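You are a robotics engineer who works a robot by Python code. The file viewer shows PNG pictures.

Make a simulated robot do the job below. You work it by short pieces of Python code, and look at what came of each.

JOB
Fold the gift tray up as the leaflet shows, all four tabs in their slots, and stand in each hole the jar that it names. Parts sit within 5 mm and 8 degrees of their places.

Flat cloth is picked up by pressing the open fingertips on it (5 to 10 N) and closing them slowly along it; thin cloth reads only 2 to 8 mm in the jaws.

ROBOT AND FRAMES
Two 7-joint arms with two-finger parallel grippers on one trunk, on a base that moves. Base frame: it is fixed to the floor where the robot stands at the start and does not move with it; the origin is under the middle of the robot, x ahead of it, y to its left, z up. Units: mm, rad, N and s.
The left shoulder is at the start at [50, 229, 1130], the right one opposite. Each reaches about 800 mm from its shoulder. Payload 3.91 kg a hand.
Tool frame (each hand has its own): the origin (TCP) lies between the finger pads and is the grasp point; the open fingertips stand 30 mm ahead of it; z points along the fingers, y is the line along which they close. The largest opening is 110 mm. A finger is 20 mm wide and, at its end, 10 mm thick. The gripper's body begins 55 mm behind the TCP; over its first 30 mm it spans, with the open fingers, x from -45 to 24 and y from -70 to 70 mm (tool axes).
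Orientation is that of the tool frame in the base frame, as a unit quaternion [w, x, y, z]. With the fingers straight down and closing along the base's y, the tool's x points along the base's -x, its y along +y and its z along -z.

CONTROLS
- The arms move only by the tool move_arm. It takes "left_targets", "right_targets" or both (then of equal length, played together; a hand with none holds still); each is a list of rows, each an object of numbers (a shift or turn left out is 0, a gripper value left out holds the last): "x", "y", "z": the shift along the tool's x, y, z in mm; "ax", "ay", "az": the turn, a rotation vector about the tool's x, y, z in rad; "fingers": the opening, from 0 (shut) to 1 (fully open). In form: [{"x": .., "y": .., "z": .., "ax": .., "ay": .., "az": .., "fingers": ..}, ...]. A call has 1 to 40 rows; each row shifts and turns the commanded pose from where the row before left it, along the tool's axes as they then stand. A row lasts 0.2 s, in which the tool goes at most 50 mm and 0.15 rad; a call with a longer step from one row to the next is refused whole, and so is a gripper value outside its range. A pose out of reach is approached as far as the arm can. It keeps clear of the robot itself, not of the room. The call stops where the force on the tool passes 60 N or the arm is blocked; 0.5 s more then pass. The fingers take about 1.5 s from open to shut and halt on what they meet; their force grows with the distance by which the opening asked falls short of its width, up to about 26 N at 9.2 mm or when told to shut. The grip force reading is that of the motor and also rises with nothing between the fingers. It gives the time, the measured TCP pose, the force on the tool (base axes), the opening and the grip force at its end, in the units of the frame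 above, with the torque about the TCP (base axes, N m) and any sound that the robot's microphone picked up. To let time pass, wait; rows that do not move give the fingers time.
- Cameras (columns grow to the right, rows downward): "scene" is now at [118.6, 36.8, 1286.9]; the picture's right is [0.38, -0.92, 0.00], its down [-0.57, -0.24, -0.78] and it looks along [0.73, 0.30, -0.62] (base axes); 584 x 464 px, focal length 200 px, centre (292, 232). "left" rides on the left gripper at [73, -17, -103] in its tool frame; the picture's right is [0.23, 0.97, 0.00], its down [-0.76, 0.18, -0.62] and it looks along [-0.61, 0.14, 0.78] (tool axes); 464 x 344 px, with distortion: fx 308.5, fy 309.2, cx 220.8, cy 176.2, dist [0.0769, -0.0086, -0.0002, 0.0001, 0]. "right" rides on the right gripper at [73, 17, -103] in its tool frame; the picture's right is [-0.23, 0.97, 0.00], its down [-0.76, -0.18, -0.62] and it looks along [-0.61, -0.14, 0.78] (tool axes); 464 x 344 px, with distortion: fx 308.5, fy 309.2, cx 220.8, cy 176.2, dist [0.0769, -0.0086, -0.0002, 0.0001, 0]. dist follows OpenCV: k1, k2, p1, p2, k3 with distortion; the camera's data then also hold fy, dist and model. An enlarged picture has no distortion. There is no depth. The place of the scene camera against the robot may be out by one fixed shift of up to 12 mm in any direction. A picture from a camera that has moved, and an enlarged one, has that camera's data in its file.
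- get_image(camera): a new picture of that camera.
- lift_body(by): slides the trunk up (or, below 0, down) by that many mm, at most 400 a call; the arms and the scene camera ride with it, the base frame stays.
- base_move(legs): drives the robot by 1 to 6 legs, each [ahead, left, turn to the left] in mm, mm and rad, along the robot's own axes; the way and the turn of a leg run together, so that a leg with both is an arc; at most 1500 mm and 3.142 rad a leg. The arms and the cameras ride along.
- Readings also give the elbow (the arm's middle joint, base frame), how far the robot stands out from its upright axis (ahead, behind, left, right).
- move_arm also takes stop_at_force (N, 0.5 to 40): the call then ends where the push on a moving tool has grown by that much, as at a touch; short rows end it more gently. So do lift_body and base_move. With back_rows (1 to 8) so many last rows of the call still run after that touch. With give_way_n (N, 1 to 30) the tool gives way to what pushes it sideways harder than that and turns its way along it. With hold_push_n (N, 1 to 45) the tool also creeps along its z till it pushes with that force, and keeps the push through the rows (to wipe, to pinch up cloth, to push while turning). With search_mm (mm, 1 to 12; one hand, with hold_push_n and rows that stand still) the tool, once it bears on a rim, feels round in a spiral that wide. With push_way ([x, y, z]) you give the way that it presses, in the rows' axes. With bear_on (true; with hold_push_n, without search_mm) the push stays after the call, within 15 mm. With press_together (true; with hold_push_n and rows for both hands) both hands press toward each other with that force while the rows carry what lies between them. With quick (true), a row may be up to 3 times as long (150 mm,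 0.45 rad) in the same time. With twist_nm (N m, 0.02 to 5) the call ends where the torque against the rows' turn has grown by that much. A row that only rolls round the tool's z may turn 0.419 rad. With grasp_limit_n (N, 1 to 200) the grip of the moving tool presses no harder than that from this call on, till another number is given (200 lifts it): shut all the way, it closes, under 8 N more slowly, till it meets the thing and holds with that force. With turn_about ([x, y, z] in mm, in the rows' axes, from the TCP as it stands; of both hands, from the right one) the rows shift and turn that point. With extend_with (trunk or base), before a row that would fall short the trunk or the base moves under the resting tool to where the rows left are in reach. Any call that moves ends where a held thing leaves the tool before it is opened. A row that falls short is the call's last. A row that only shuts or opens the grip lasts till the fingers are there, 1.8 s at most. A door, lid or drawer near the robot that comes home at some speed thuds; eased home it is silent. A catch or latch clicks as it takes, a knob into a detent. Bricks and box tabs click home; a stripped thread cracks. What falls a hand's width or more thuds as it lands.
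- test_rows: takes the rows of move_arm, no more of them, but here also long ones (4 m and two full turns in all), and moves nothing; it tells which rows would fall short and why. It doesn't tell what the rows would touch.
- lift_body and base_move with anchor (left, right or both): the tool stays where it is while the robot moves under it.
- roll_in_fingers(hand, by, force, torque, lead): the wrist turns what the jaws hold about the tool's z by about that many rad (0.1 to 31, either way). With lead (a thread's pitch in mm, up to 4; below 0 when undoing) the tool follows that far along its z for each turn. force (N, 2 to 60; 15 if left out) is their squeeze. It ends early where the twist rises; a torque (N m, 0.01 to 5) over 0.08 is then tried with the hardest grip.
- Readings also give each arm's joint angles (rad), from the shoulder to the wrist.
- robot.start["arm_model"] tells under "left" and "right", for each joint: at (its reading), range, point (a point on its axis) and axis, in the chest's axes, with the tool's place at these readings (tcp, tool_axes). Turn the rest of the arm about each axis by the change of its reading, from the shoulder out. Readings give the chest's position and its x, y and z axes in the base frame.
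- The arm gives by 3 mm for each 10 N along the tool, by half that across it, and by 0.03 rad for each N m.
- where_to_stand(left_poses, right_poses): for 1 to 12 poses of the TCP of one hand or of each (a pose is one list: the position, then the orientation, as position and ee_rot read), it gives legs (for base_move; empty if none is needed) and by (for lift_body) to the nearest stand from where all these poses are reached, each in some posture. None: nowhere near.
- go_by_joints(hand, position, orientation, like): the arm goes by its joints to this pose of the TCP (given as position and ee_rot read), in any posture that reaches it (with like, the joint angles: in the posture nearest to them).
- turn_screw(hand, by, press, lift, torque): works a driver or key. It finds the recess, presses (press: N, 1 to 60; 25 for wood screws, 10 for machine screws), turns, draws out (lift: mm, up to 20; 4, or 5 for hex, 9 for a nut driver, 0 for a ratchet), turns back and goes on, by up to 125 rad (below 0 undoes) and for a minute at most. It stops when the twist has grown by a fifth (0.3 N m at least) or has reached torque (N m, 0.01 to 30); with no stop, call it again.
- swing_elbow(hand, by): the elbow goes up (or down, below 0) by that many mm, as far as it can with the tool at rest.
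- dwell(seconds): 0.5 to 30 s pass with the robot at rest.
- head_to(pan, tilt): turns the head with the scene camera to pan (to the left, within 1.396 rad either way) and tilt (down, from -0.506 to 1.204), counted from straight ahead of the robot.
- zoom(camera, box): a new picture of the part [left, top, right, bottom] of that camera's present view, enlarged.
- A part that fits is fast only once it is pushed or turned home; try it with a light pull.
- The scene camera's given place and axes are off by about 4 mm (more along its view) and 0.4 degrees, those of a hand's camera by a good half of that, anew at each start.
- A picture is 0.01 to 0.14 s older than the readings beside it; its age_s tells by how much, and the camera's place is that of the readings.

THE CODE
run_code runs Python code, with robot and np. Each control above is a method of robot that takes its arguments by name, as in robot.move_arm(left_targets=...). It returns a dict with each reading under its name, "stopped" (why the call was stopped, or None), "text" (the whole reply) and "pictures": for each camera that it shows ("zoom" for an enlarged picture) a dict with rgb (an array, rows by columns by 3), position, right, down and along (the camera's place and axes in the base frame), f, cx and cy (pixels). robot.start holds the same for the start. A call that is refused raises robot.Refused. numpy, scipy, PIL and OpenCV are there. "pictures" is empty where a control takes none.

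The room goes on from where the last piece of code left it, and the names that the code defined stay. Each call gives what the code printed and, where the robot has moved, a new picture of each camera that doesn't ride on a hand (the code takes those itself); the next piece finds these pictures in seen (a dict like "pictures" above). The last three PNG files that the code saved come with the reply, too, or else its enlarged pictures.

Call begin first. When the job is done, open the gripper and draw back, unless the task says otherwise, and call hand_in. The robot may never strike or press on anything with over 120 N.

Request:
begin()

```text
The code runs in /workdir/runs/start0.
time_s: 0.0
left_position: [378.3, 401.9, 1084.2]
left_ee_rot: [0.0, 0.0, 1.0, 0.0]
left_force: [-0.1, -0.4, -0.1]
left_moment: [0.0, -0.01, -0.01]
left_opening: 110.2
left_gripper_force: 0.0
left_joint angles: [-0.199, 2.025, 0.356, 1.852, 2.033, -1.569, 0.407]
left_elbow: [96.5, 504.0, 1265.7]
right_position: [415.6, -35.4, 1095.2]
right_ee_rot: [0.0, 0.0, 1.0, 0.0]
right_force: [-0.4, 0.0, 0.8]
right_moment: [0.0, 0.02, 0.0]
right_opening: 109.8
right_gripper_force: 0.1
right_joint angles: [1.74, 0.326, -1.283, 1.66, -1.37, 1.892, -1.752]
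right_elbow: [343.1, -310.6, 1186.4]
trunk travel left (down, up): [-350.0, 153.0]
robot x, y, heading: [-0.3, 0.6, 0.001]
stands out: [460.0, 295.0, 575.0, 373.0]
chest position: [-0.3, 0.5, 1130.5]
chest axes: [[1.0, 0.0, 0.0], [0.0, 1.0, 0.0], [0.0, 0.0, 1.0]]
head pan, tilt: [0.391, 0.668]
at 0 s; pictures: scene
```

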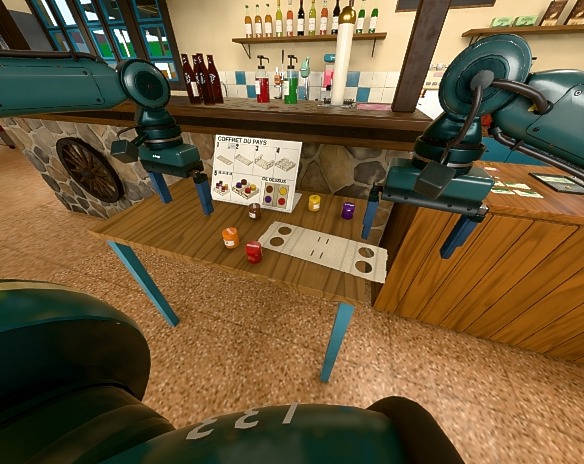

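```python
from PIL import Image
import json
def save(p,name,scale=1):
    im=Image.fromarray(p['rgb'].astype(np.uint8))
    if scale!=1: im=im.resize((int(im.width*scale),int(im.height*scale)),Image.LANCZOS)
    im.save(name)
print({k:(v if k not in('pictures','text') else None) for k,v in robot.start.items()})
r=robot.zoom(camera='scene',box=[205,128,315,218])
p=r['pictures']['zoom']; print(p['rgb'].shape,{k:v for k,v in p.items() if k!='rgb'})
save(p,'a.png',1.5)
r=robot.zoom(camera='scene',box=[205,180,400,300])
p=r['pictures']['zoom'];save(p,'b.png',1.5)
```

```text
{'stopped': None, 'text': None, 'time_s': 0.0, 'left_position': [378.3, 401.9, 1084.2], 'left_ee_rot': [0.0, 0.0, 1.0, 0.0], 'left_force': [-0.1, -0.4, -0.1], 'left_moment': [0.0, -0.01, -0.01], 'left_opening': 110.2, 'left_gripper_force': 0.0, 'left_joint angles': [-0.199, 2.025, 0.356, 1.852, 2.033, -1.569, 0.407], 'left_elbow': [96.5, 504.0, 1265.7], 'right_position': [415.6, -35.4, 1095.2], 'right_ee_rot': [0.0, 0.0, 1.0, 0.0], 'right_force': [-0.4, 0.0, 0.8], 'right_moment': [0.0, 0.02, 0.0], 'right_opening': 109.8, 'right_gripper_force': 0.1, 'right_joint angles': [1.74, 0.326, -1.283, 1.66, -1.37, 1.892, -1.752], 'right_elbow': [343.1, -310.6, 1186.4], 'trunk travel left (down, up)': [-350.0, 153.0], 'robot x, y, heading': [-0.3, 0.6, 0.001], 'stands out': [460.0, 295.0, 575.0, 373.0], 'chest position': [-0.3, 0.5, 1130.5], 'chest axes': [[1.0, 0.0, 0.0], [0.0, 1.0, 0.0], [0.0, 0.0, 1.0]], 'head pan, tilt': [0.391, 0.668], 'pictures': None, 'arm_model': {'left': {'at': [-0.19897, 2.02476, 0.3557, 1.8511, 2.03383, -1.56853, 0.40719], 'range': [[-1.15192, 2.96706], [-0.40143, 2.56563], [-2.56563, 2.56563], [0.03491, 2.51327], [-2.86234, 2.86234], [-2.00713, 2.00713], [-3.00197, 3.00197]], 'point': [[50.0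, 164.6, 0.0], [50.0, 229.0, 0.0], [58.1, 312.6, 40.0], [96.5, 504.6, 135.7], [191.7, 483.0, 144.4], [379.1, 402.4, 144.0], [379.1, 402.4, 89.0]], 'axis': [[0.0, -1.0, 0.0], [0.9803, 0.0, -0.1976], [-0.0866, -0.8987, -0.4298], [0.1749, 0.411, -0.8947], [-0.9185, 0.3953, 0.0021], [-0.3953, -0.9185, 0.0], [-0.0002, 0.0001, 1.0]], 'slides': [False, False, False, False, False, False, False], 'tcp': [379.2, 402.4, -46.0], 'tool_axes': [[-1.0, -0.0008, -0.0002], [-0.0008, 1.0, -0.0001], [0.0002, -0.0001, -1.0]]}, 'right': {'at': [1.74009, 0.32603, -1.28334, 1.65928, -1.37078, 1.89211, -1.75231], 'range': [[-1.15192, 2.96706], [-0.40143, 2.56563], [-2.56563, 2.56563], [0.03491, 2.51327], [-2.86234, 2.86234], [-2.00713, 2.00713], [-3.00197, 3.00197]], 'point': [[50.0, -164.6, 0.0], [50.0, -229.0, 0.0], [136.8, -258.8, 14.8], [344.6, -310.1, 56.1], [380.1, -225.3, 90.2], [415.1, -34.9, 154.6], [415.0, -34.9, 99.6]], 'axis': [[0.0, -1.0, 0.0], [0.1685, 0.0, -0.9857], [0.9338, -0.3203, 0.1596], [-0.2511, -0.2686, 0.93], [0.1714, 0.9332, 0.3158], [-0.9836, 0.1806, 0.0002], [-0.0002, 0.0, -1.0]], 'slides': [False, False, False, False, False, False, False], 'tcp': [415.0, -34.9, -35.4], 'tool_axes': [[-1.0, 0.0002, 0.0002], [0.0002, 1.0, 0.0], [-0.0002, 0.0, -1.0]]}}}
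(464, 584, 3) {'position': array([ 118.6,   36.8, 1286.9]), 'right': array([ 0.3816, -0.9243,  0.    ]), 'down': array([-0.5727, -0.2364, -0.7849]), 'along': array([ 0.7255,  0.2995, -0.6196]), 'f': 1029.0, 'cx': 457.0, 'cy': 536.2, 'age_s': 0.034}
at 0 s; pictures: a.png, b.png
```

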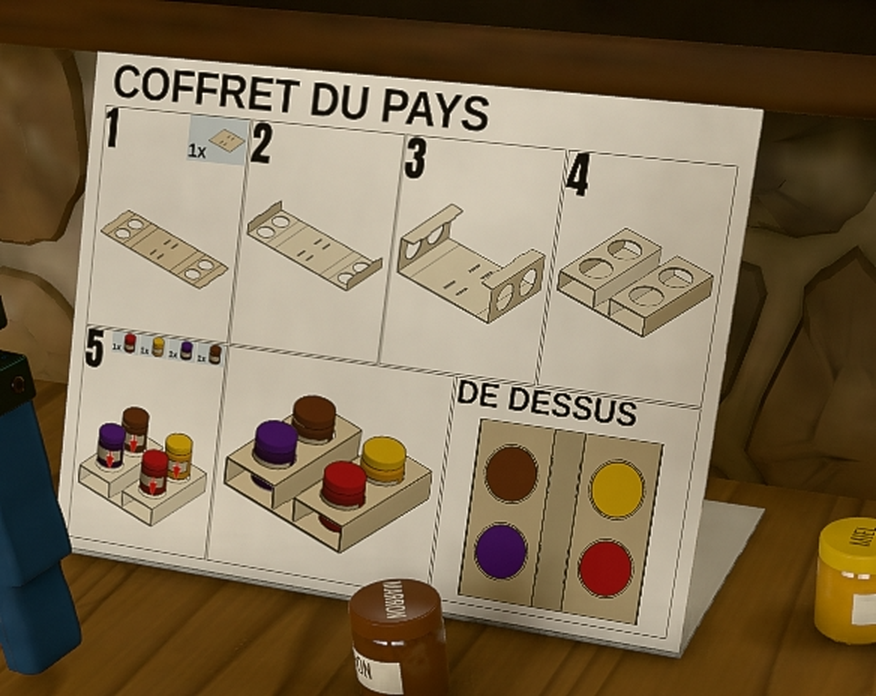

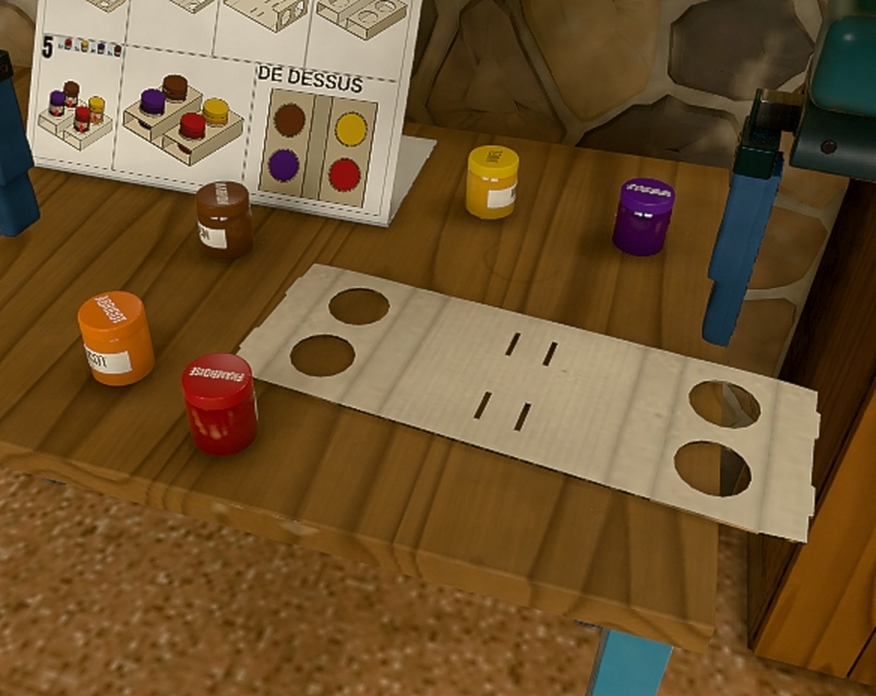

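```python
r=robot.zoom(camera='scene',box=[213,138,258,174]); save(r['pictures']['zoom'],'a.png',1.5)
r=robot.zoom(camera='scene',box=[250,143,302,181]); save(r['pictures']['zoom'],'b.png',1.5)
r=robot.zoom(camera='scene',box=[210,168,300,216]); save(r['pictures']['zoom'],'c.png',1.8)
```

```text
at 0 s; pictures: a.png, b.png, c.png
```

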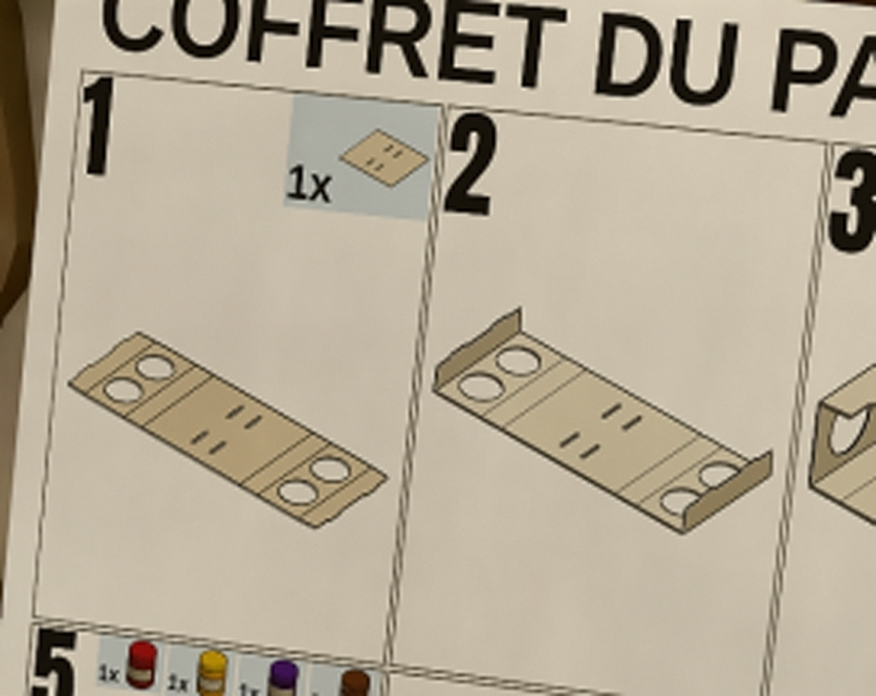

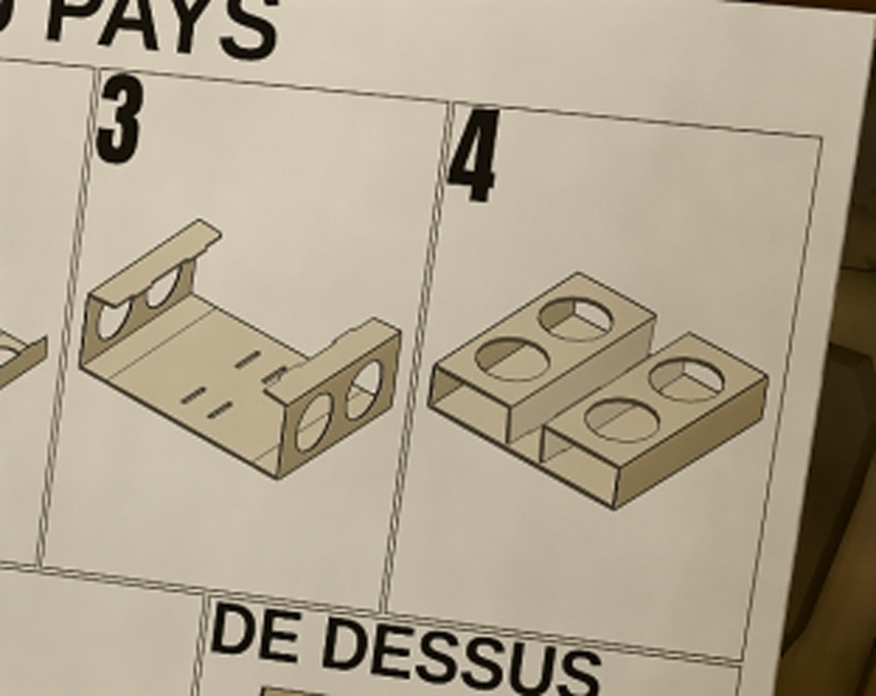

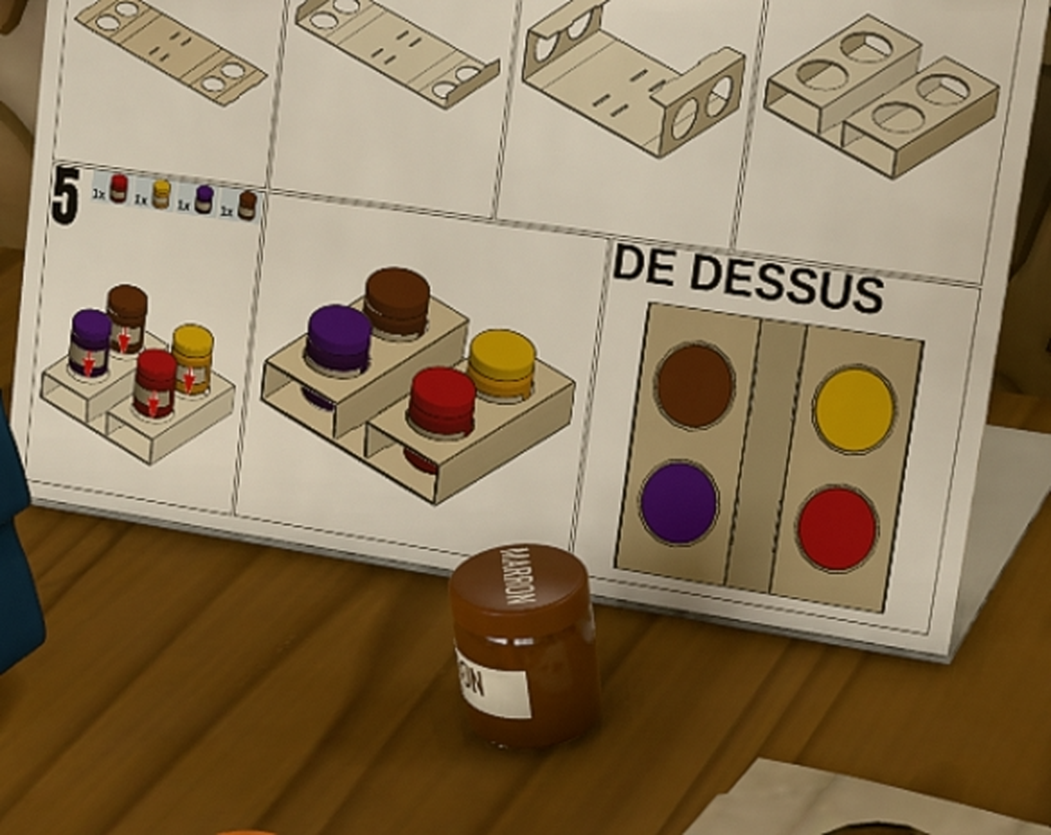

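```python
import cv2
from scipy.spatial.transform import Rotation as Rot
np.set_printoptions(precision=2,suppress=True,linewidth=160)
def ray(p,u,v):
    if 'dist' in p and p['dist'] is not None:
        K=np.array([[p['f'],0,p['cx']],[0,p.get('fy',p['f']),p['cy']],[0,0,1.]])
        x,y=cv2.undistortPoints(np.array([[[u,v]]],float),K,np.array(p['dist'],float))[0,0]
    else:
        x=(u-p['cx'])/p['f']; y=(v-p['cy'])/p.get('fy',p['f'])
    d=np.array(p['along'])+x*np.array(p['right'])+y*np.array(p['down'])
    return np.array(p['position'],float),d/np.linalg.norm(d)
def onz(p,u,v,z):
    o,d=ray(p,u,v); return o+d*(z-o[2])/d[2]
def proj(p,X):
    X=np.atleast_2d(np.array(X,float))-np.array(p['position'])
    c=np.stack([X@np.array(p['right']),X@np.array(p['down']),X@np.array(p['along'])],1)
    x=c[:,0]/c[:,2];y=c[:,1]/c[:,2]
    if 'dist' in p and p['dist'] is not None:
        k1,k2,p1,p2,k3=p['dist']; r2=x*x+y*y; s=1+k1*r2+k2*r2**2+k3*r2**3
        x,y=x*s+2*p1*x*y+p2*(r2+2*x*x), y*s+p1*(r2+2*y*y)+2*p2*x*y
    return np.stack([p['cx']+p['f']*x,p['cy']+p.get('fy',p['f'])*y],1)
def tri(obs):
    A=np.zeros((3,3));b=np.zeros(3);rs=[]
    for p,u,v in obs:
        o,d=ray(p,u,v);M=np.eye(3)-np.outer(d,d);A+=M;b+=M@o;rs.append((o,M))
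    X=np.linalg.solve(A,b)
    return X,[round(float(np.linalg.norm(M@(X-o))),1) for o,M in rs]
S0=robot.zoom(camera='scene',box=[205,180,400,300])['pictures']['zoom']
for z in (720,750,780):
    print(z,[onz(S0,u/1.5,v/1.5,z) for u,v in [(316,264),(818,390),(807,542),(250,375)]])
L=robot.get_image(camera='left')['pictures']['left'];R=robot.get_image(camera='right')['pictures']['right']
print({k:v for k,v in L.items() if k!='rgb'})
save(L,'a.png',2);save(R,'b.png',2)
```

```text
720 [array([829.49, 418.98, 720.  ]), array([825.25, -96.2 , 720.  ]), array([640.43, -94.49, 720.  ]), array([643.94, 396.51, 720.  ])]
750 [array([791.87, 398.75, 750.  ]), array([787.86, -89.16, 750.  ]), array([612.81, -87.54, 750.  ]), array([616.14, 377.48, 750.  ])]
780 [array([754.25, 378.53, 780.  ]), array([750.46, -82.12, 780.  ]), array([585.2 , -80.59, 780.  ]), array([588.34, 358.44, 780.  ])]
{'position': array([ 305.7,  386.8, 1186.3]), 'right': array([-0.23,  0.97,  0.  ]), 'down': array([0.76, 0.18, 0.62]), 'along': array([ 0.61,  0.14, -0.78]), 'f': 308.5, 'cx': 220.8, 'cy': 176.2, 'fy': 309.2, 'dist': array([ 0.08, -0.01, -0.  ,  0.  ,  0.  ]), 'model': 'radial', 'age_s': 0.018}
at 0 s; pictures: a.png, b.png
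```

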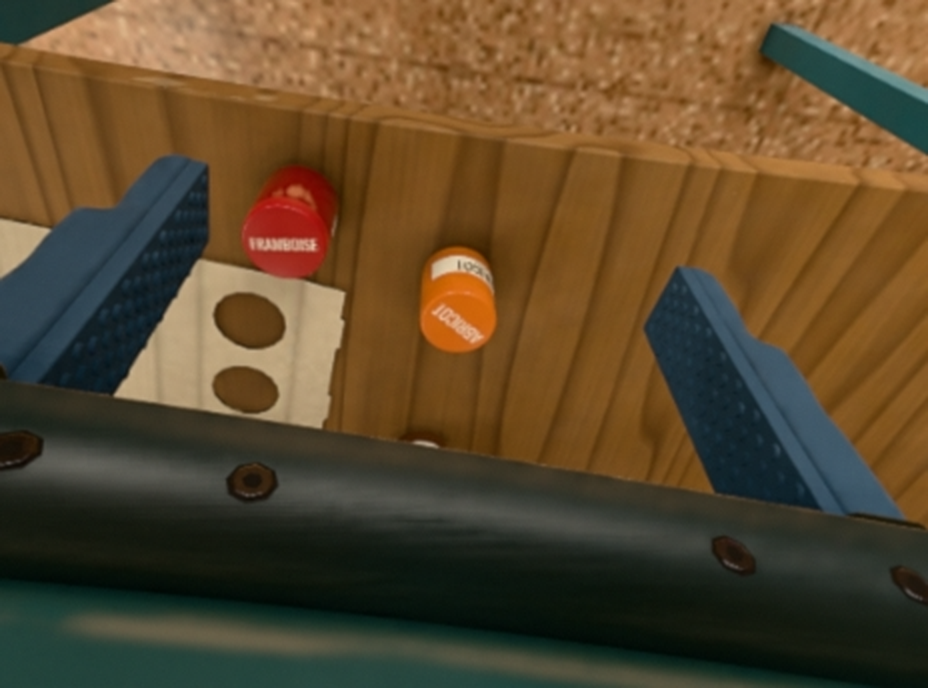

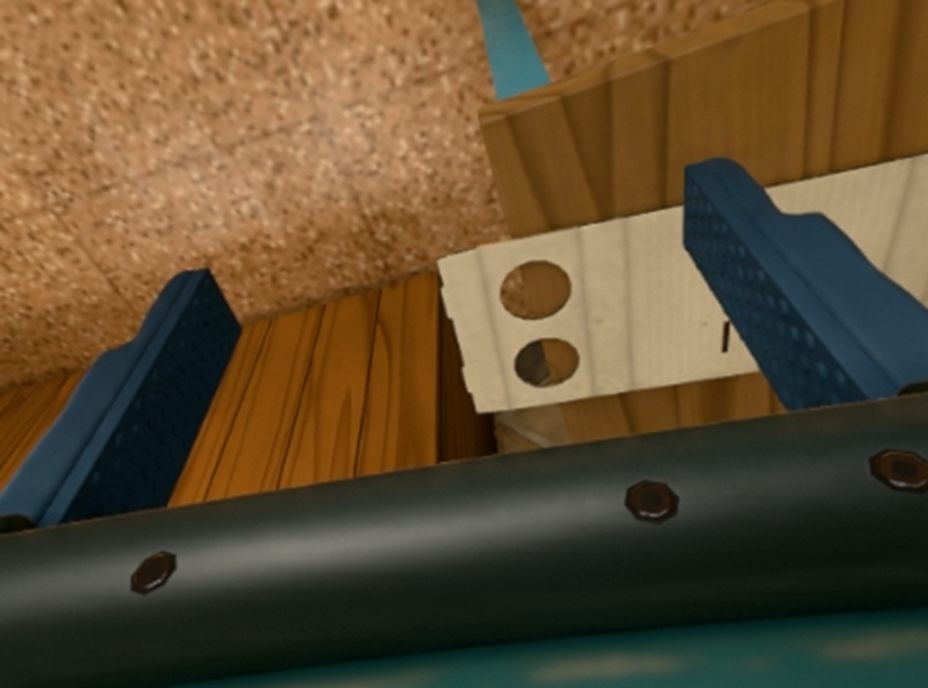

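```python
print(tri([(L,125,160),(S0,322/1.5,355/1.5)]))
print(tri([(L,245/2,389/2),(S0,359/1.5,306/1.5)]))
print(tri([(R,535/2,290/2),(S0,712/1.5,468/1.5)]))
print(tri([(R,546/2,362/2),(S0,724/1.5,404/1.5)]))
print('red lid',tri([(L,288/2,236/2),(S0,217/1.5,376/1.5)]))
print('or lid',tri([(L,458/2,321/2),(S0,112/1.5,313/1.5)]))
print('table corner',tri([(R,481/2,120/2),(S0,714/1.5,627/1.5)]))
r=robot.head_to(pan=-0.1,tilt=0.75)
save(robot.get_image(camera='scene')['pictures']['scene'],'a.png',2)
```

```text
(array([615.81, 305.59, 794.53]), [2.7, 2.7])
(array([690.08, 304.54, 793.55]), [2.2, 2.2])
(array([600.54,  -7.83, 809.77]), [1.4, 1.4])
(array([672.12,  -8.48, 808.54]), [1.5, 1.5])
red lid (array([506.87, 335.5 , 849.71]), [5.4, 5.4])
or lid (array([544.38, 452.66, 846.57]), [3.4, 3.4])
table corner (array([470.23, -23.91, 811.74]), [1.3, 1.3])
at 1 s; pictures: scene, a.png
```

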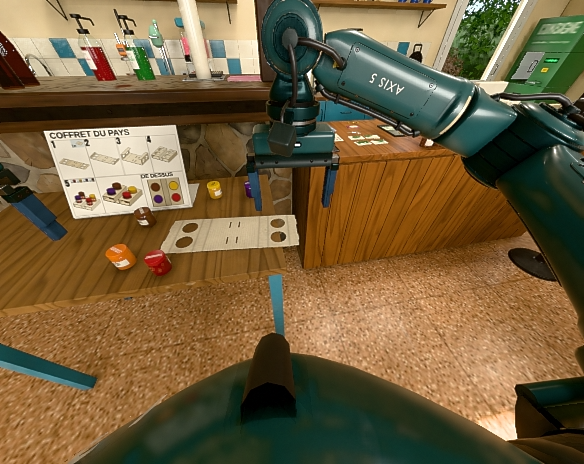

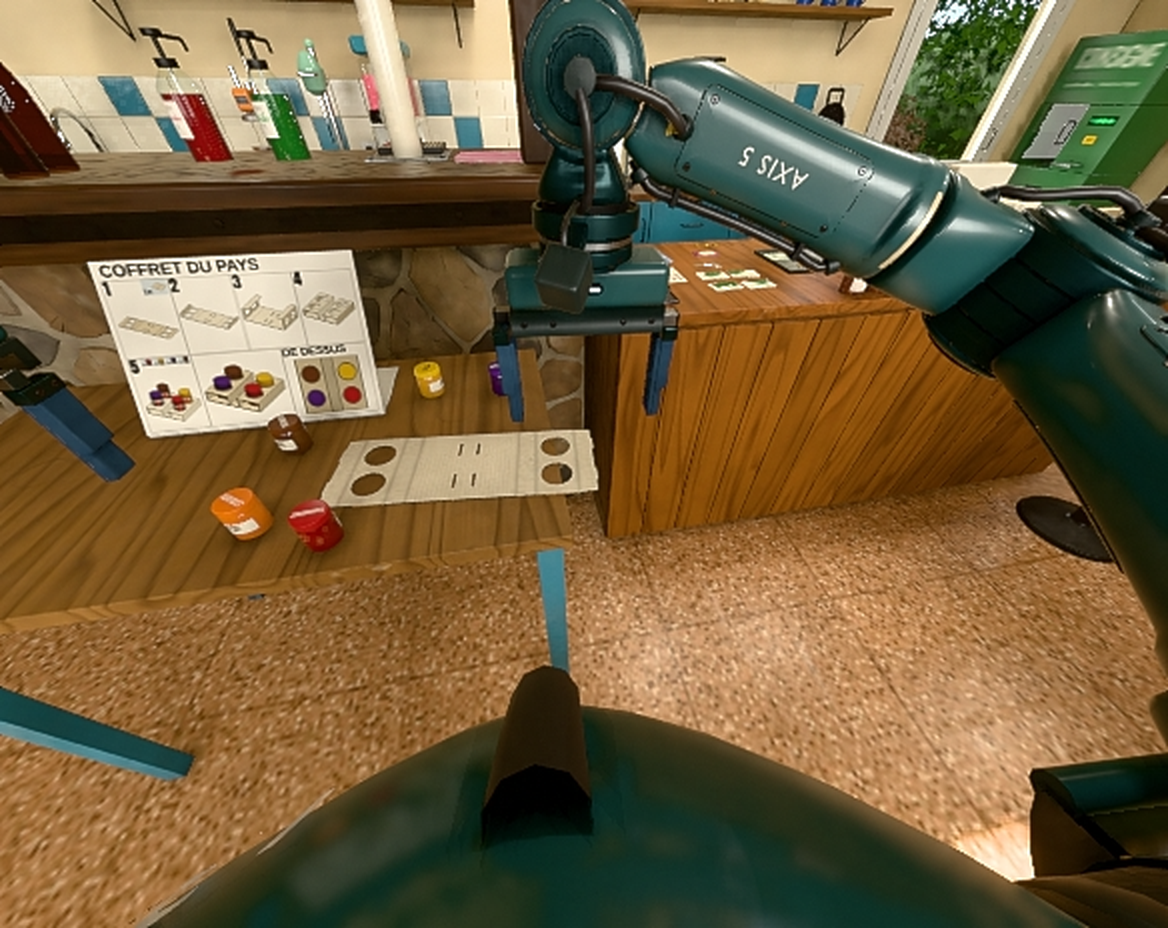

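```python
ST={}
def upd(r):
    for k,v in r.items():
        if k not in('pictures','text'): ST[k]=v
    return r
def q2R(q): return Rot.from_quat([q[1],q[2],q[3],q[0]]).as_matrix()
def R2q(R):
    q=Rot.from_matrix(R).as_quat(); return [float(q[3]),float(q[0]),float(q[1]),float(q[2])]
def pose(h): return np.array(ST[h+'_position'],float),q2R(ST[h+'_ee_rot'])
def show(r=None,hs=('left','right')):
    if r is not None and r.get('stopped'): print('STOPPED:',r['stopped'])
    if r is not None:
        for l in r['text'].split('\n'):
            if any(w in l.lower() for w in('sound','heard','click','thud','short','crack')): print('  >>',l)
    for h in hs:
        p,R=pose(h); print(h,'p',p,'x',R[:,0],'z',R[:,2],'F',ST[h+'_force'],'M',ST[h+'_moment'],'open',ST[h+'_opening'],'gf',ST[h+'_gripper_force'])
def rows_from(p,R,path):
    rows=[]
    for it in path:
        p2,R2=np.array(it[0],float),it[1]
        d=R.T@(p2-p); w=Rot.from_matrix(R.T@R2).as_rotvec()
        row=dict(x=float(d[0]),y=float(d[1]),z=float(d[2]),ax=float(w[0]),ay=float(w[1]),az=float(w[2]))
        if len(it)>2 and it[2] is not None: row['fingers']=float(it[2])
        rows.append(row); p,R=p2,R2
    return rows
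def interp(p,R,p2,R2,step=35,ang=0.12,n=None):
    p2=np.array(p2,float); w=Rot.from_matrix(R.T@R2).as_rotvec()
    if n is None: n=int(max(1,np.ceil(np.linalg.norm(p2-p)/step),np.ceil(np.linalg.norm(w)/ang)))
    return [(p+(p2-p)*t,R@Rot.from_rotvec(w*t).as_matrix()) for t in np.arange(1,n+1)/n]
def goto(h,p2=None,R2=None,f=None,step=35,ang=0.12,quiet=False,**kw):
    p,R=pose(h)
    if p2 is None:p2=p
    if R2 is None:R2=R
    rows=rows_from(p,R,interp(p,R,p2,R2,step,ang))
    if f is not None: rows[0]['fingers']=float(f)
    for i in range(0,len(rows),40):
        r=upd(robot.move_arm(**{h+'_targets':rows[i:i+40]},**kw))
        if r['stopped']: break
    if not quiet: show(r,(h,))
    return r
def grip(h,f,**kw):
    r=upd(robot.move_arm(**{h+'_targets':[{'fingers':float(f)}]},**kw)); show(r,(h,)); return r
def RX(a): return Rot.from_rotvec([a,0,0]).as_matrix()
def RY(a): return Rot.from_rotvec([0,a,0]).as_matrix()
def RZ(a): return Rot.from_rotvec([0,0,a]).as_matrix()
DOWN=np.array([[-1,0,0],[0,1,0],[0,0,-1.]])
def cam(c): return robot.get_image(camera=c)['pictures'][c]
def zoom(c,box): return robot.zoom(camera=c,box=[int(b) for b in box])['pictures']['zoom']
r=upd(robot.base_move(legs=[[0,145,0]])); print(r['text'])
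r=upd(robot.head_to(pan=0,tilt=0.75))
```

```text
time_s: 3.4
left_position: [379.4, 548.5, 1084.4]
left_ee_rot: [0.0, 0.0, 1.0, 0.0]
left_force: [-0.4, 0.8, 0.8]
left_moment: [0.02, 0.02, -0.01]
left_opening: 110.2
left_gripper_force: 0.1
left_joint angles: [-0.199, 2.025, 0.356, 1.852, 2.033, -1.569, 0.407]
left_elbow: [97.6, 651.5, 1264.1]
right_position: [415.6, 112.1, 1093.9]
right_ee_rot: [0.0, 0.0, 1.0, 0.0]
right_force: [-0.2, 0.3, -0.1]
right_moment: [-0.03, 0.0, -0.01]
right_opening: 109.8
right_gripper_force: 0.2
right_joint angles: [1.74, 0.326, -1.283, 1.66, -1.37, 1.892, -1.752]
right_elbow: [345.6, -164.8, 1186.5]
trunk travel left (down, up): [-350.0, 153.0]
robot x, y, heading: [2.4, 145.4, -0.005]
stands out: [460.0, 295.0, 575.0, 374.0]
chest position: [-0.3, 146.0, 1130.1]
chest axes: [[1.0, 0.0, 0.0], [0.0, 1.0, 0.0007], [0.0, -0.0007, 1.0]]
head pan, tilt: [-0.098, 0.752]
at 4 s; pictures: scene
```

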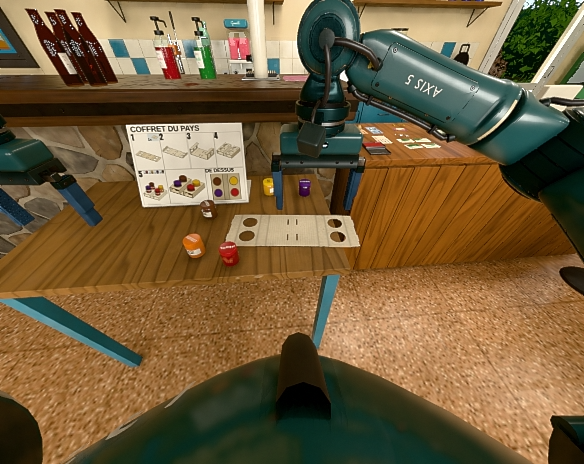

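```python
goto('right',[560,20,980],DOWN)
goto('left',[560,290,980],DOWN)
R1=cam('right');L1=cam('left')
save(L1,'a.png',2);save(R1,'b.png',2)
```

```text
right p [558.2  17.8 982.3] x [-1.  0.  0.] z [-0.  0. -1.] F [-0.5, 0.4, -0.2] M [-0.02, 0.03, -0.01] open 109.8 gf 0.0
  >> left hand out of reach, approached as far as the arm can: row 9 (row 9: joint 1, 2 at its end (1 is at the shoulder); short by 26.0 mm and 0.0 rad)
left p [526.6 336.  998.3] x [-1. -0. -0.] z [ 0.  0. -1.] F [-0.2, 0.3, -0.4] M [0.03, 0.0, 0.02] open 110.2 gf 0.0
at 8 s; pictures: scene, a.png, b.png
```

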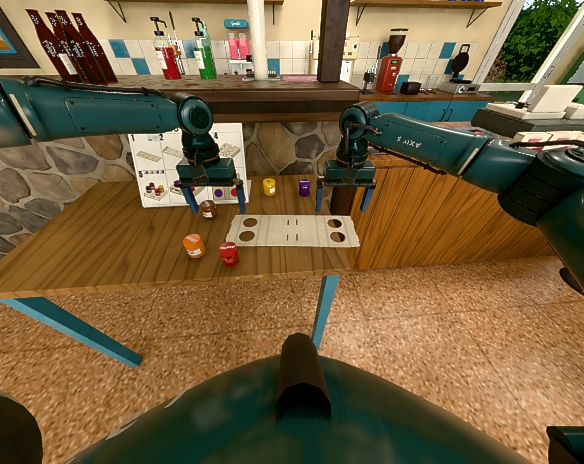

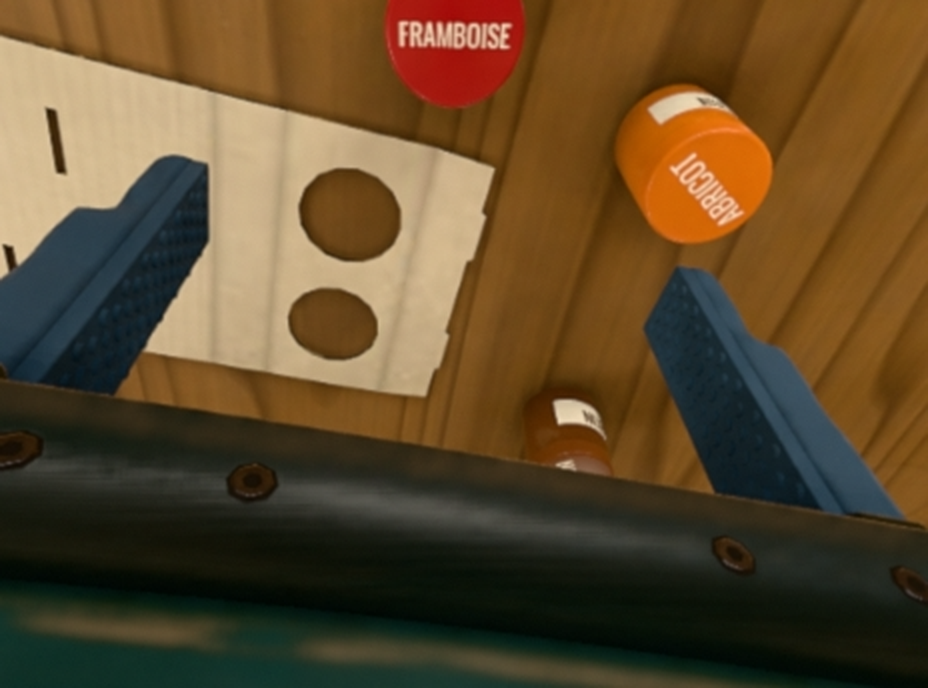

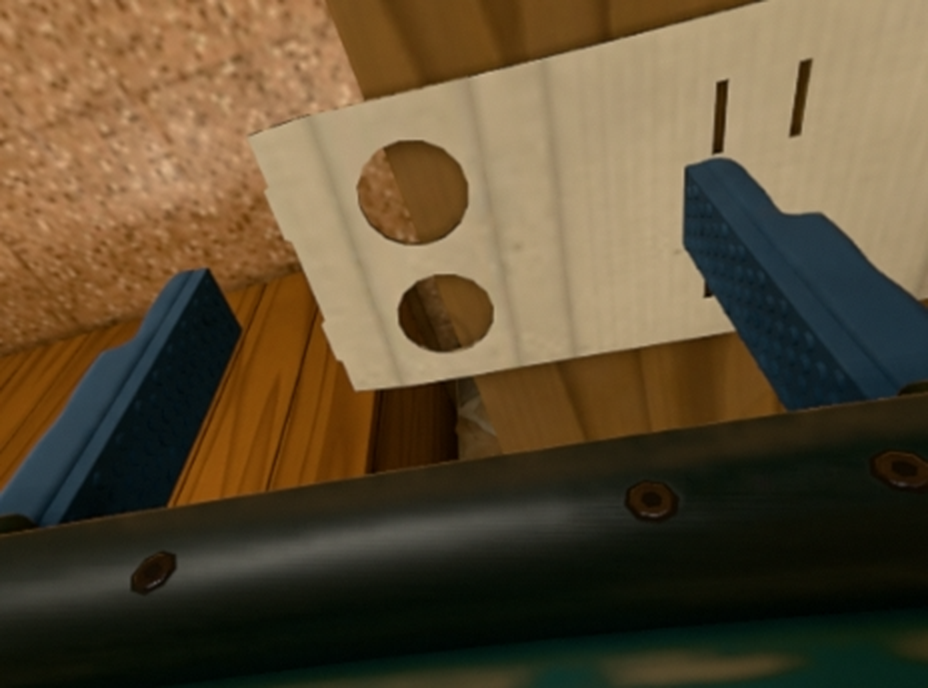

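```python
AM=robot.start['arm_model']
def chest(): return np.array(ST['chest position'],float),np.array(ST['chest axes'],float).T
def fk_c(h,q,full=False):
    m=AM[h];R=np.eye(3);t=np.zeros(3);pts=[];axs=[]
    for i in range(7):
        a=np.array(m['axis'][i]);a=a/np.linalg.norm(a);p=np.array(m['point'][i])
        pts.append(R@p+t);axs.append(R@a)
        Ri=Rot.from_rotvec(a*(q[i]-m['at'][i])).as_matrix()
        t=R@(p-Ri@p)+t;R=R@Ri
    P=R@np.array(m['tcp'])+t;RR=R@np.array(m['tool_axes']).T
    return (P,RR,np.array(pts),np.array(axs)) if full else (P,RR)
def fk(h,q):
    c,C=chest();P,R=fk_c(h,q);return C@P+c,C@R
for h in('left','right'):
    print(ST[h+'_joint angles'],fk(h,ST[h+'_joint angles']),pose(h)[0])
print(ST['chest position'])
def ortho(p,z,x0,x1,y0,y1,s=3):
    xs=np.arange(x1,x0,-1/s);ys=np.arange(y1,y0,-1/s)
    X,Y=np.meshgrid(xs,ys,indexing='ij')
    uv=proj(p,np.stack([X.ravel(),Y.ravel(),np.full(X.size,z)],1)).reshape(X.shape+(2,)).astype(np.float32)
    return cv2.remap(p['rgb'].astype(np.uint8),uv[...,0],uv[...,1],cv2.INTER_CUBIC)
def gridimg(im,x0,x1,y0,y1,s,st=20):
    im=im.copy()
    for x in range(int(np.ceil(x0/st)*st),int(x1),st):
        r=int(round((x1-x)*s));cv2.line(im,(0,r),(8,r),(0,255,255),1);cv2.putText(im,str(x),(10,r+4),0,0.4,(0,255,255),1)
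    for y in range(int(np.ceil(y0/st)*st),int(y1),st):
        c=int(round((y1-y)*s));cv2.line(im,(c,0),(c,8),(0,255,255),1);cv2.putText(im,str(y),(c-12,20),0,0.4,(0,255,255),1)
    return im
def saveortho(p,name,z,x0,x1,y0,y1,s=3):
    Image.fromarray(gridimg(ortho(p,z,x0,x1,y0,y1,s),x0,x1,y0,y1,s)).save(name)
print(tri([(L,125,160),(L1,175,107)]),tri([(L,245/2,389/2),(L1,333/2,323/2)]))
print(tri([(R,535/2,290/2),(R1,413/2,192/2)]),tri([(R,546/2,362/2),(R1,446/2,313/2)]))
print(tri([(L1,56/2,140/2),(R1,801/2,97/2)]))
saveortho(L1,'a.png',802,530,750,120,400,3.5);saveortho(R1,'b.png',802,530,750,-90,190,3.5)
```

```text
[-1.155, 2.567, 1.114, 1.456, 1.944, -1.403, 0.77] (array([528.06, 336.47, 999.9 ]), array([[-1., -0.,  0.],
       [-0.,  1.,  0.],
       [-0.,  0., -1.]])) [526.6 336.  998.3]
[1.625, 0.412, -1.525, 1.237, -1.546, 1.651, -2.314] (array([559.67,  18.99, 982.74]), array([[-1.,  0.,  0.],
       [ 0.,  1., -0.],
       [-0., -0., -1.]])) [558.2  18.3 980.9]
[0.9, 147.2, 1131.4]
(array([609.3, 307.1, 798.3]), [0.3, 0.3]) (array([680.69, 306.62, 800.13]), [0.0, 0.0])
(array([605.87,  -5.94, 802.2 ]), [0.5, 0.5]) (array([680.78,  -6.56, 798.87]), [0.5, 0.5])
(array([603.61, 167.27, 801.42]), [0.4, 0.4])
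at 8 s; pictures: a.png, b.png
```

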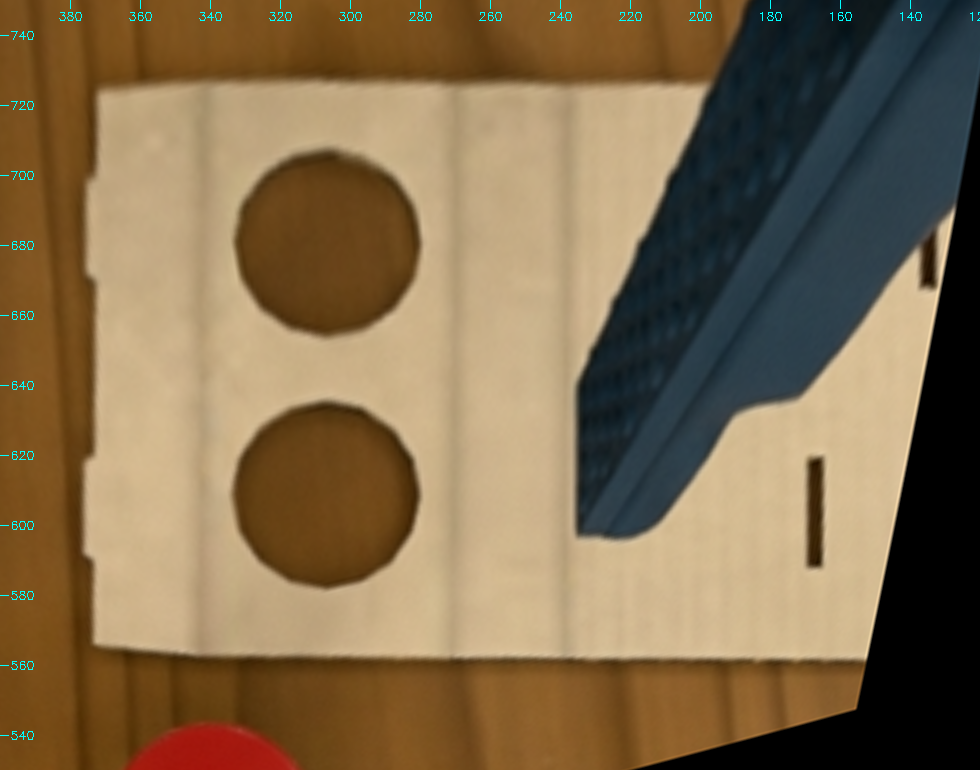

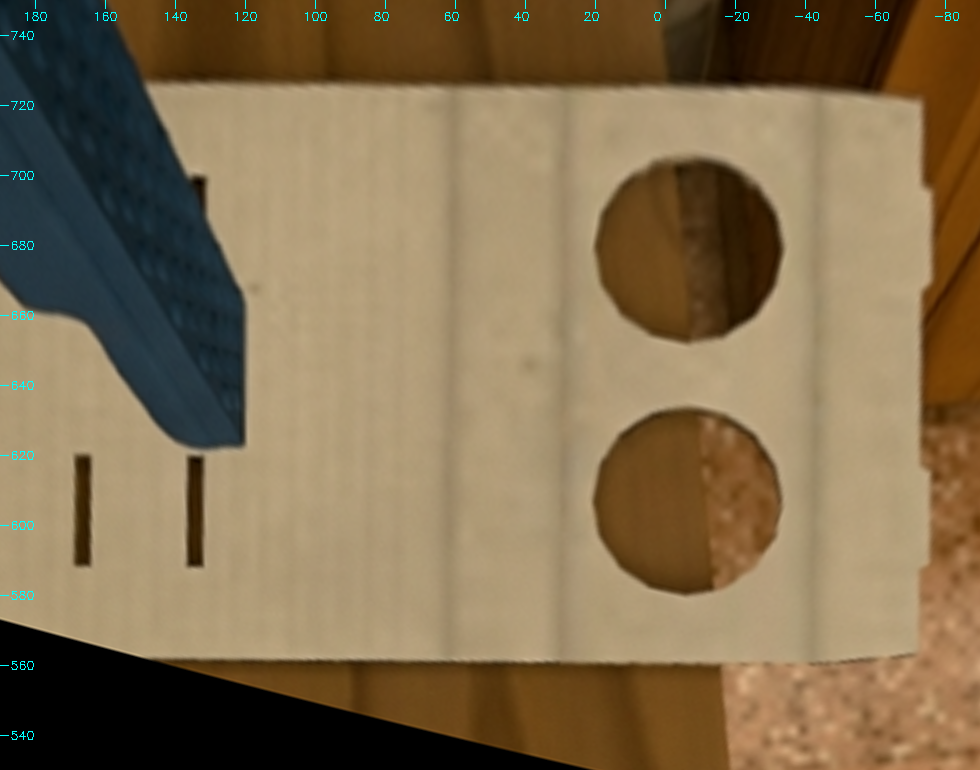

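```python
print('red',tri([(L,288/2,236/2),(L1,455/2,36/2)]))
print('orange',tri([(L,458/2,321/2),(L1,709/2,186/2)]))
SC=cam('scene')
Z=zoom('scene',[170,165,380,300]); save(Z,'a.png',1.7)
saveortho(Z,'b.png',800,400,960,-120,560,1.5)
for u,v in[(0,45),(300,95),(600,140),(928,180)]: print(onz(L,u/2,v/2,800))
for u,v in[(481,120),(800,3),(510,235)]: print(onz(R,u/2,v/2,800))
from scipy.optimize import least_squares
def ik(h,P,Rt,q0,c=None,C=None,w=0.02,margin=0.05,qref=None):
    if c is None: c,C=chest()
    Pc=C.T@(np.array(P,float)-c);Rc=C.T@Rt
    lo,hi=np.array(AM[h]['range']).T;lo=lo+margin;hi=hi-margin
    q0=np.clip(q0,lo+1e-4,hi-1e-4); qr=q0 if qref is None else np.array(qref)
    def f(q):
        p,R=fk_c(h,q)
        return np.r_[(p-Pc)/100,Rot.from_matrix(R@Rc.T).as_rotvec()*2,w*(q-qr)]
    s=least_squares(f,q0,bounds=(lo,hi),max_nfev=60)
    e=f(s.x);return s.x,np.linalg.norm(e[:3])*100,np.linalg.norm(e[3:6])/2
```

```text
red (array([505.86, 337.09, 841.93]), [0.8, 0.8])
orange (array([533.71, 451.63, 856.87]), [0.4, 0.4])
[449.84 169.46 800.  ]
[434.85 330.85 800.  ]
[418.97 514.7  800.  ]
[400.27 724.68 800.  ]
[474.53 -22.87 800.  ]
[455.81 159.16 800.  ]
[557.58 -17.5  800.  ]
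at 8 s; pictures: a.png, b.png
```

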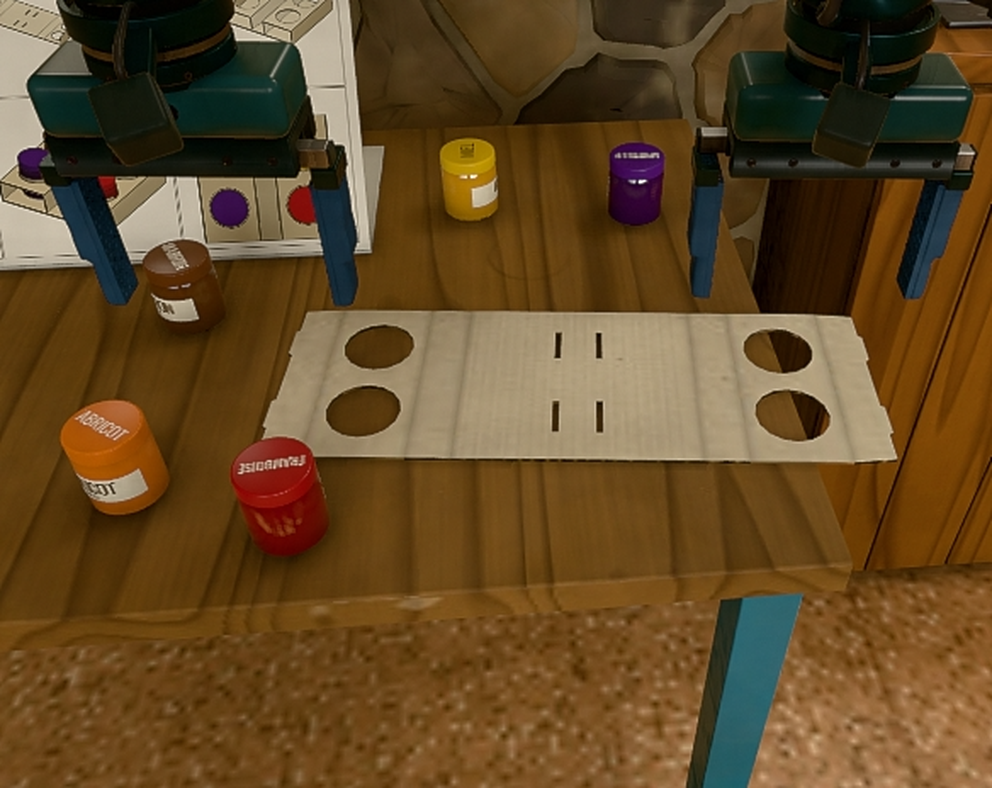

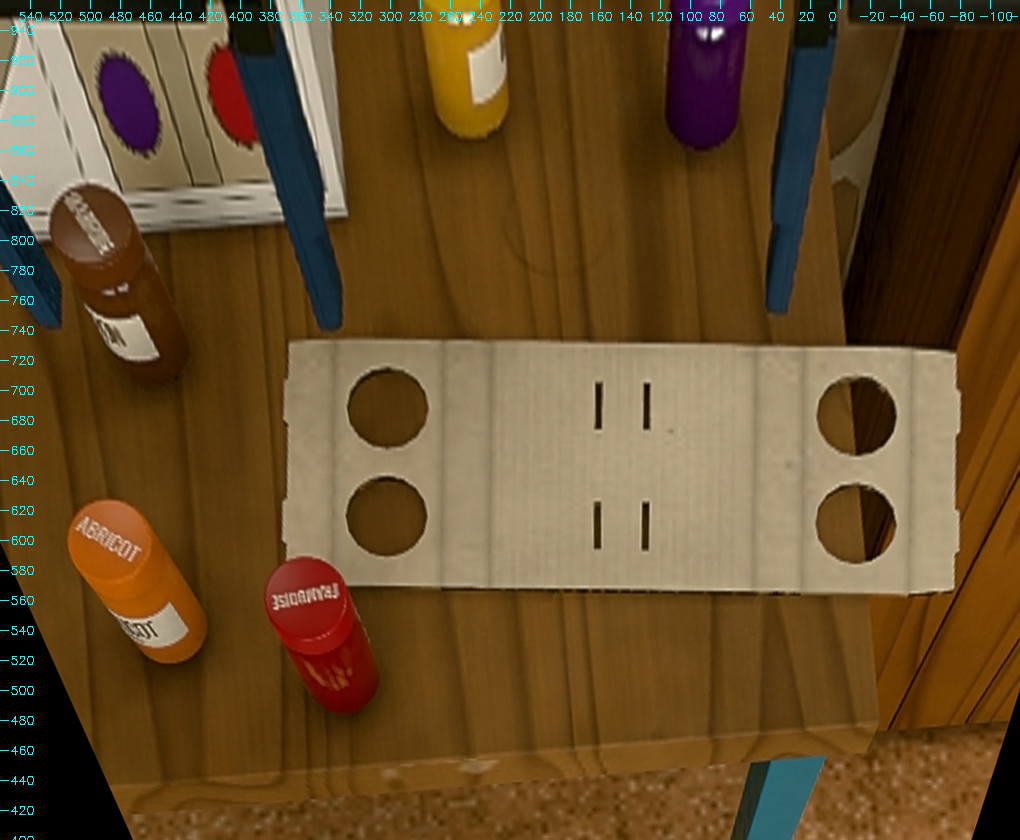

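```python
HB,HW,DK,FL=88.8,32.0,72.0,30.5
def chain(side,a1,a2,a3,g=15.5):
    # side -1 right, +1 left ; returns (y,z) of grip, flap dir angle; relative to the base centre mid plane
    def d(a): return np.array([side*np.cos(a),np.sin(a)])
    c1=np.array([side*HB,0]);c2=c1+HW*d(a1);c3=c2+DK*d(a1+a2);fd=d(a1+a2+a3)
    return c3+g*fd,fd,(c1,c2,c3)
def foldpose(side,a1,a2,a3,O,Rb,xg=0,g=15.5):
    yz,fd,_=chain(side,a1,a2,a3,g)
    x=np.array([0,-fd[0],-fd[1]]);z=np.array([1.,0,0]);y=np.cross(z,x)
    return O+Rb@np.array([xg,yz[0],yz[1]]),Rb@np.stack([x,y,z],1)
def sched(n=6):
    s=[(0,0,0)];H=np.pi/2
    for t in np.arange(1,n+1)/n: s.append((0,0,H*t))
    for t in np.arange(1,n+1)/n: s.append((0,H*t,H))
    for t in np.arange(1,n+1)/n: s.append((H*t,H,H))
    return s
rng=np.random.default_rng(0)
import time
t0=time.time()
for D,H in[(480,1130),(560,1050)]:
  print('D,H',D,H)
  for h,side in(('right',-1),):
    lo,hi=np.array(AM[h]['range']).T
    O=np.array([D,0,801.]);c=np.array([0,0,H]);found=0
    for k in range(14):
        P,Rt=foldpose(side,*sched()[9],O,np.eye(3))
        q0=rng.uniform(lo,hi);q0[6]=0
        q,e,ea=ik(h,P,Rt,q0,c,np.eye(3),w=0.005)
        if e>1 or ea>0.01: continue
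        _,_,pts,_=fk_c(h,q,True)
        print(q,'elbow',pts[3]+c)
print(time.time()-t0)
```

```text
D,H 480 1130
[ 1.25  0.65 -2.2   1.99  2.51  1.62 -1.77] elbow [ 289.52 -404.58 1038.82]
[-0.24 -0.08 -0.17  1.99 -0.72 -0.23 -0.2 ] elbow [  -5.59 -201.36  825.6 ]
[-0.27 -0.35  0.01  1.99 -2.6   0.2   1.49] elbow [  -7.62 -122.5   843.91]
[-0.27 -0.35  0.01  1.99 -2.6   0.2   1.49] elbow [  -7.63 -122.5   843.91]
[ 0.07  0.55 -0.76  1.99 -1.06 -0.85  0.7 ] elbow [  84.52 -380.3   860.87]
[-0.26 -0.18 -0.11  1.99  2.81  0.17  2.48] elbow [  -8.74 -171.34  830.44]
[ 0.34  0.71 -1.1   1.99 -0.99 -1.08  0.87] elbow [ 140.13 -418.64  901.03]
[ 0.7   0.78 -1.53  1.99 -0.88 -1.31  1.05] elbow [ 200.92 -433.86  951.76]
D,H 560 1050
[ 0.14  0.13 -0.32  1.94 -0.56 -0.59 -0.13] elbow [ 111.84 -262.98  747.45]
[ 1.39  0.71 -1.99  1.94 -0.45 -1.36  1.24] elbow [ 290.76 -418.02  996.87]
[ 0.08 -0.12 -0.14  1.94  2.81  0.48  2.55] elbow [  94.89 -189.91  745.09]
[ 0.1  -0.02 -0.21  1.94 -0.44 -0.52 -0.39] elbow [ 100.44 -220.13  743.58]
[ 0.34  0.48 -0.68  1.94  2.46  0.84 -2.76] elbow [ 158.21 -361.65  790.76]
[ 0.07 -0.35  0.02  1.94  0.   -0.44 -1.14] elbow [  89.74 -122.78  760.77]
[ 0.97  0.77 -1.48  1.94 -0.58 -1.2   0.94] elbow [ 246.16 -429.48  916.42]
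[ 0.11  0.03 -0.24  1.94 -0.48 -0.54 -0.31] elbow [ 103.19 -232.05  743.94]
3.6262807846069336
at 8 s; pictures: none, as the robot has not moved
```

```python
def postures(h,P,Rt,n=25,c=None,C=None):
    lo,hi=np.array(AM[h]['range']).T;out=[]
    if c is None:c,C=chest()
    for k in range(n):
        q,e,ea=ik(h,P,Rt,rng.uniform(lo,hi),c,C,w=0.004)
        if e>1.5 or ea>0.01: continue
        _,_,pts,_=fk_c(h,q,True)
        out.append((float(np.min(np.minimum(q-lo,hi-q))),q,C@pts[3]+c))
    out.sort(key=lambda t:-t[0]);return out
for o in postures('left',[503,336,930],DOWN,40): print(round(o[0],2),o[1],o[2])
```

```text
0.57 [ 1.84  0.64 -2.    1.6  -1.35  1.31 -2.26] [ 302.45  547.85 1192.9 ]
0.57 [ 1.84  0.64 -2.    1.6   1.79 -1.31  0.88] [ 302.47  547.75 1193.1 ]
0.57 [ 1.69  0.68 -1.77  1.6  -1.48  1.44 -2.24] [ 302.36  556.8  1157.32]
0.56 [ 1.68  0.68 -1.76  1.6  -1.49  1.45 -2.24] [ 302.33  557.1  1155.42]
0.43 [ 1.94  0.6  -2.14  1.6   1.88 -1.22  0.86] [ 302.17  537.91 1216.47]
0.41 [ 1.95  0.6  -2.15  1.6  -1.25  1.22 -2.29] [ 302.12  536.85 1218.6 ]
0.4 [ 1.48  0.69 -1.48  1.6   1.5  -1.61  0.9 ] [ 301.38  558.85 1111.03]
0.39 [ 1.96  0.59 -2.18  1.6   1.91 -1.2   0.85] [ 302.05  534.8  1222.48]
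0.36 [ 1.42  0.69 -1.4   1.6   1.46 -1.65  0.9 ] [ 300.93  557.53 1097.87]
0.34 [ 1.99  0.57 -2.23  1.6  -1.2   1.17 -2.31] [ 301.83  530.11 1230.77]
0.31 [ 2.01  0.56 -2.26  1.6   1.97 -1.15  0.83] [ 301.69  526.77 1236.08]
0.08 [ 1.11  0.58 -0.93  1.6   1.17 -1.93  0.82] [ 296.73  531.86 1022.54]
0.07 [ 1.1   0.57 -0.91  1.6  -1.98  1.94 -2.32] [ 296.5   530.11 1019.59]
0.05 [ 1.08  0.56 -0.88  1.6   1.14 -1.96  0.81] [ 296.12  527.07 1014.7 ]
0.05 [ 1.08  0.56 -0.88  1.6   1.14 -1.96  0.81] [ 296.12  527.07 1014.7 ]
0.05 [ 1.08  0.56 -0.88  1.6   1.14 -1.96  0.81] [ 296.12  527.07 1014.7 ]
at 8 s; pictures: none, as the robot has not moved
```

```python
goto('left',[400,480,1080],DOWN)
q0=np.array(ST['left_joint angles'])
q1,e,ea=ik('left',[430,430,1060],DOWN,np.array([1.69,0.68,-1.77,1.6,1.66,-1.44,0.9]))
print(q0,q1,e)
for t in np.linspace(0,1,9):
    P,R_,pts,_=fk_c('left',q0+(q1-q0)*t,True);c,C=chest();print(P+c,pts[3]+c,R_[:,2])
```

```text
left p [ 399.9  480.5 1077. ] x [-1. -0. -0.] z [ 0. -0. -1.] F [0.3, 0.0, 0.9] M [0.01, 0.0, 0.0] open 110.2 gf 0.0
[-0.67  2.02  0.92  1.89  1.96 -1.64  0.66] [ 1.94  1.03 -1.65  1.84  1.82 -1.75  0.82] 0.009668644774879918
[ 400.75  481.07 1076.93] [ 152.28  648.89 1237.99] [ 0. -0. -1.]
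[ 380.69  540.24 1080.56] [ 102.99  666.54 1226.62] [ 0.03 -0.03 -1.  ]
[ 362.69  573.3  1066.81] [  70.97  678.93 1196.05] [ 0.05 -0.11 -0.99]
[ 357.48  577.55 1043.57] [  62.58  685.39 1157.33] [ 0.06 -0.21 -0.98]
[ 367.09  556.53 1022.99] [  78.29  685.6  1123.18] [ 0.04 -0.3  -0.95]
[ 385.6   519.04 1014.07] [ 112.49  679.71 1105.03] [ 0.01 -0.34 -0.94]
[ 404.75  477.24 1018.9 ] [ 154.9   668.25 1110.25] [-0.02 -0.31 -0.95]
[ 419.68  443.98 1034.83] [ 193.07  652.07 1140.56] [-0.03 -0.19 -0.98]
[ 430.02  429.99 1060.01] [ 215.18  632.16 1191.86] [ 0. -0. -1.]
at 10 s; pictures: scene
```

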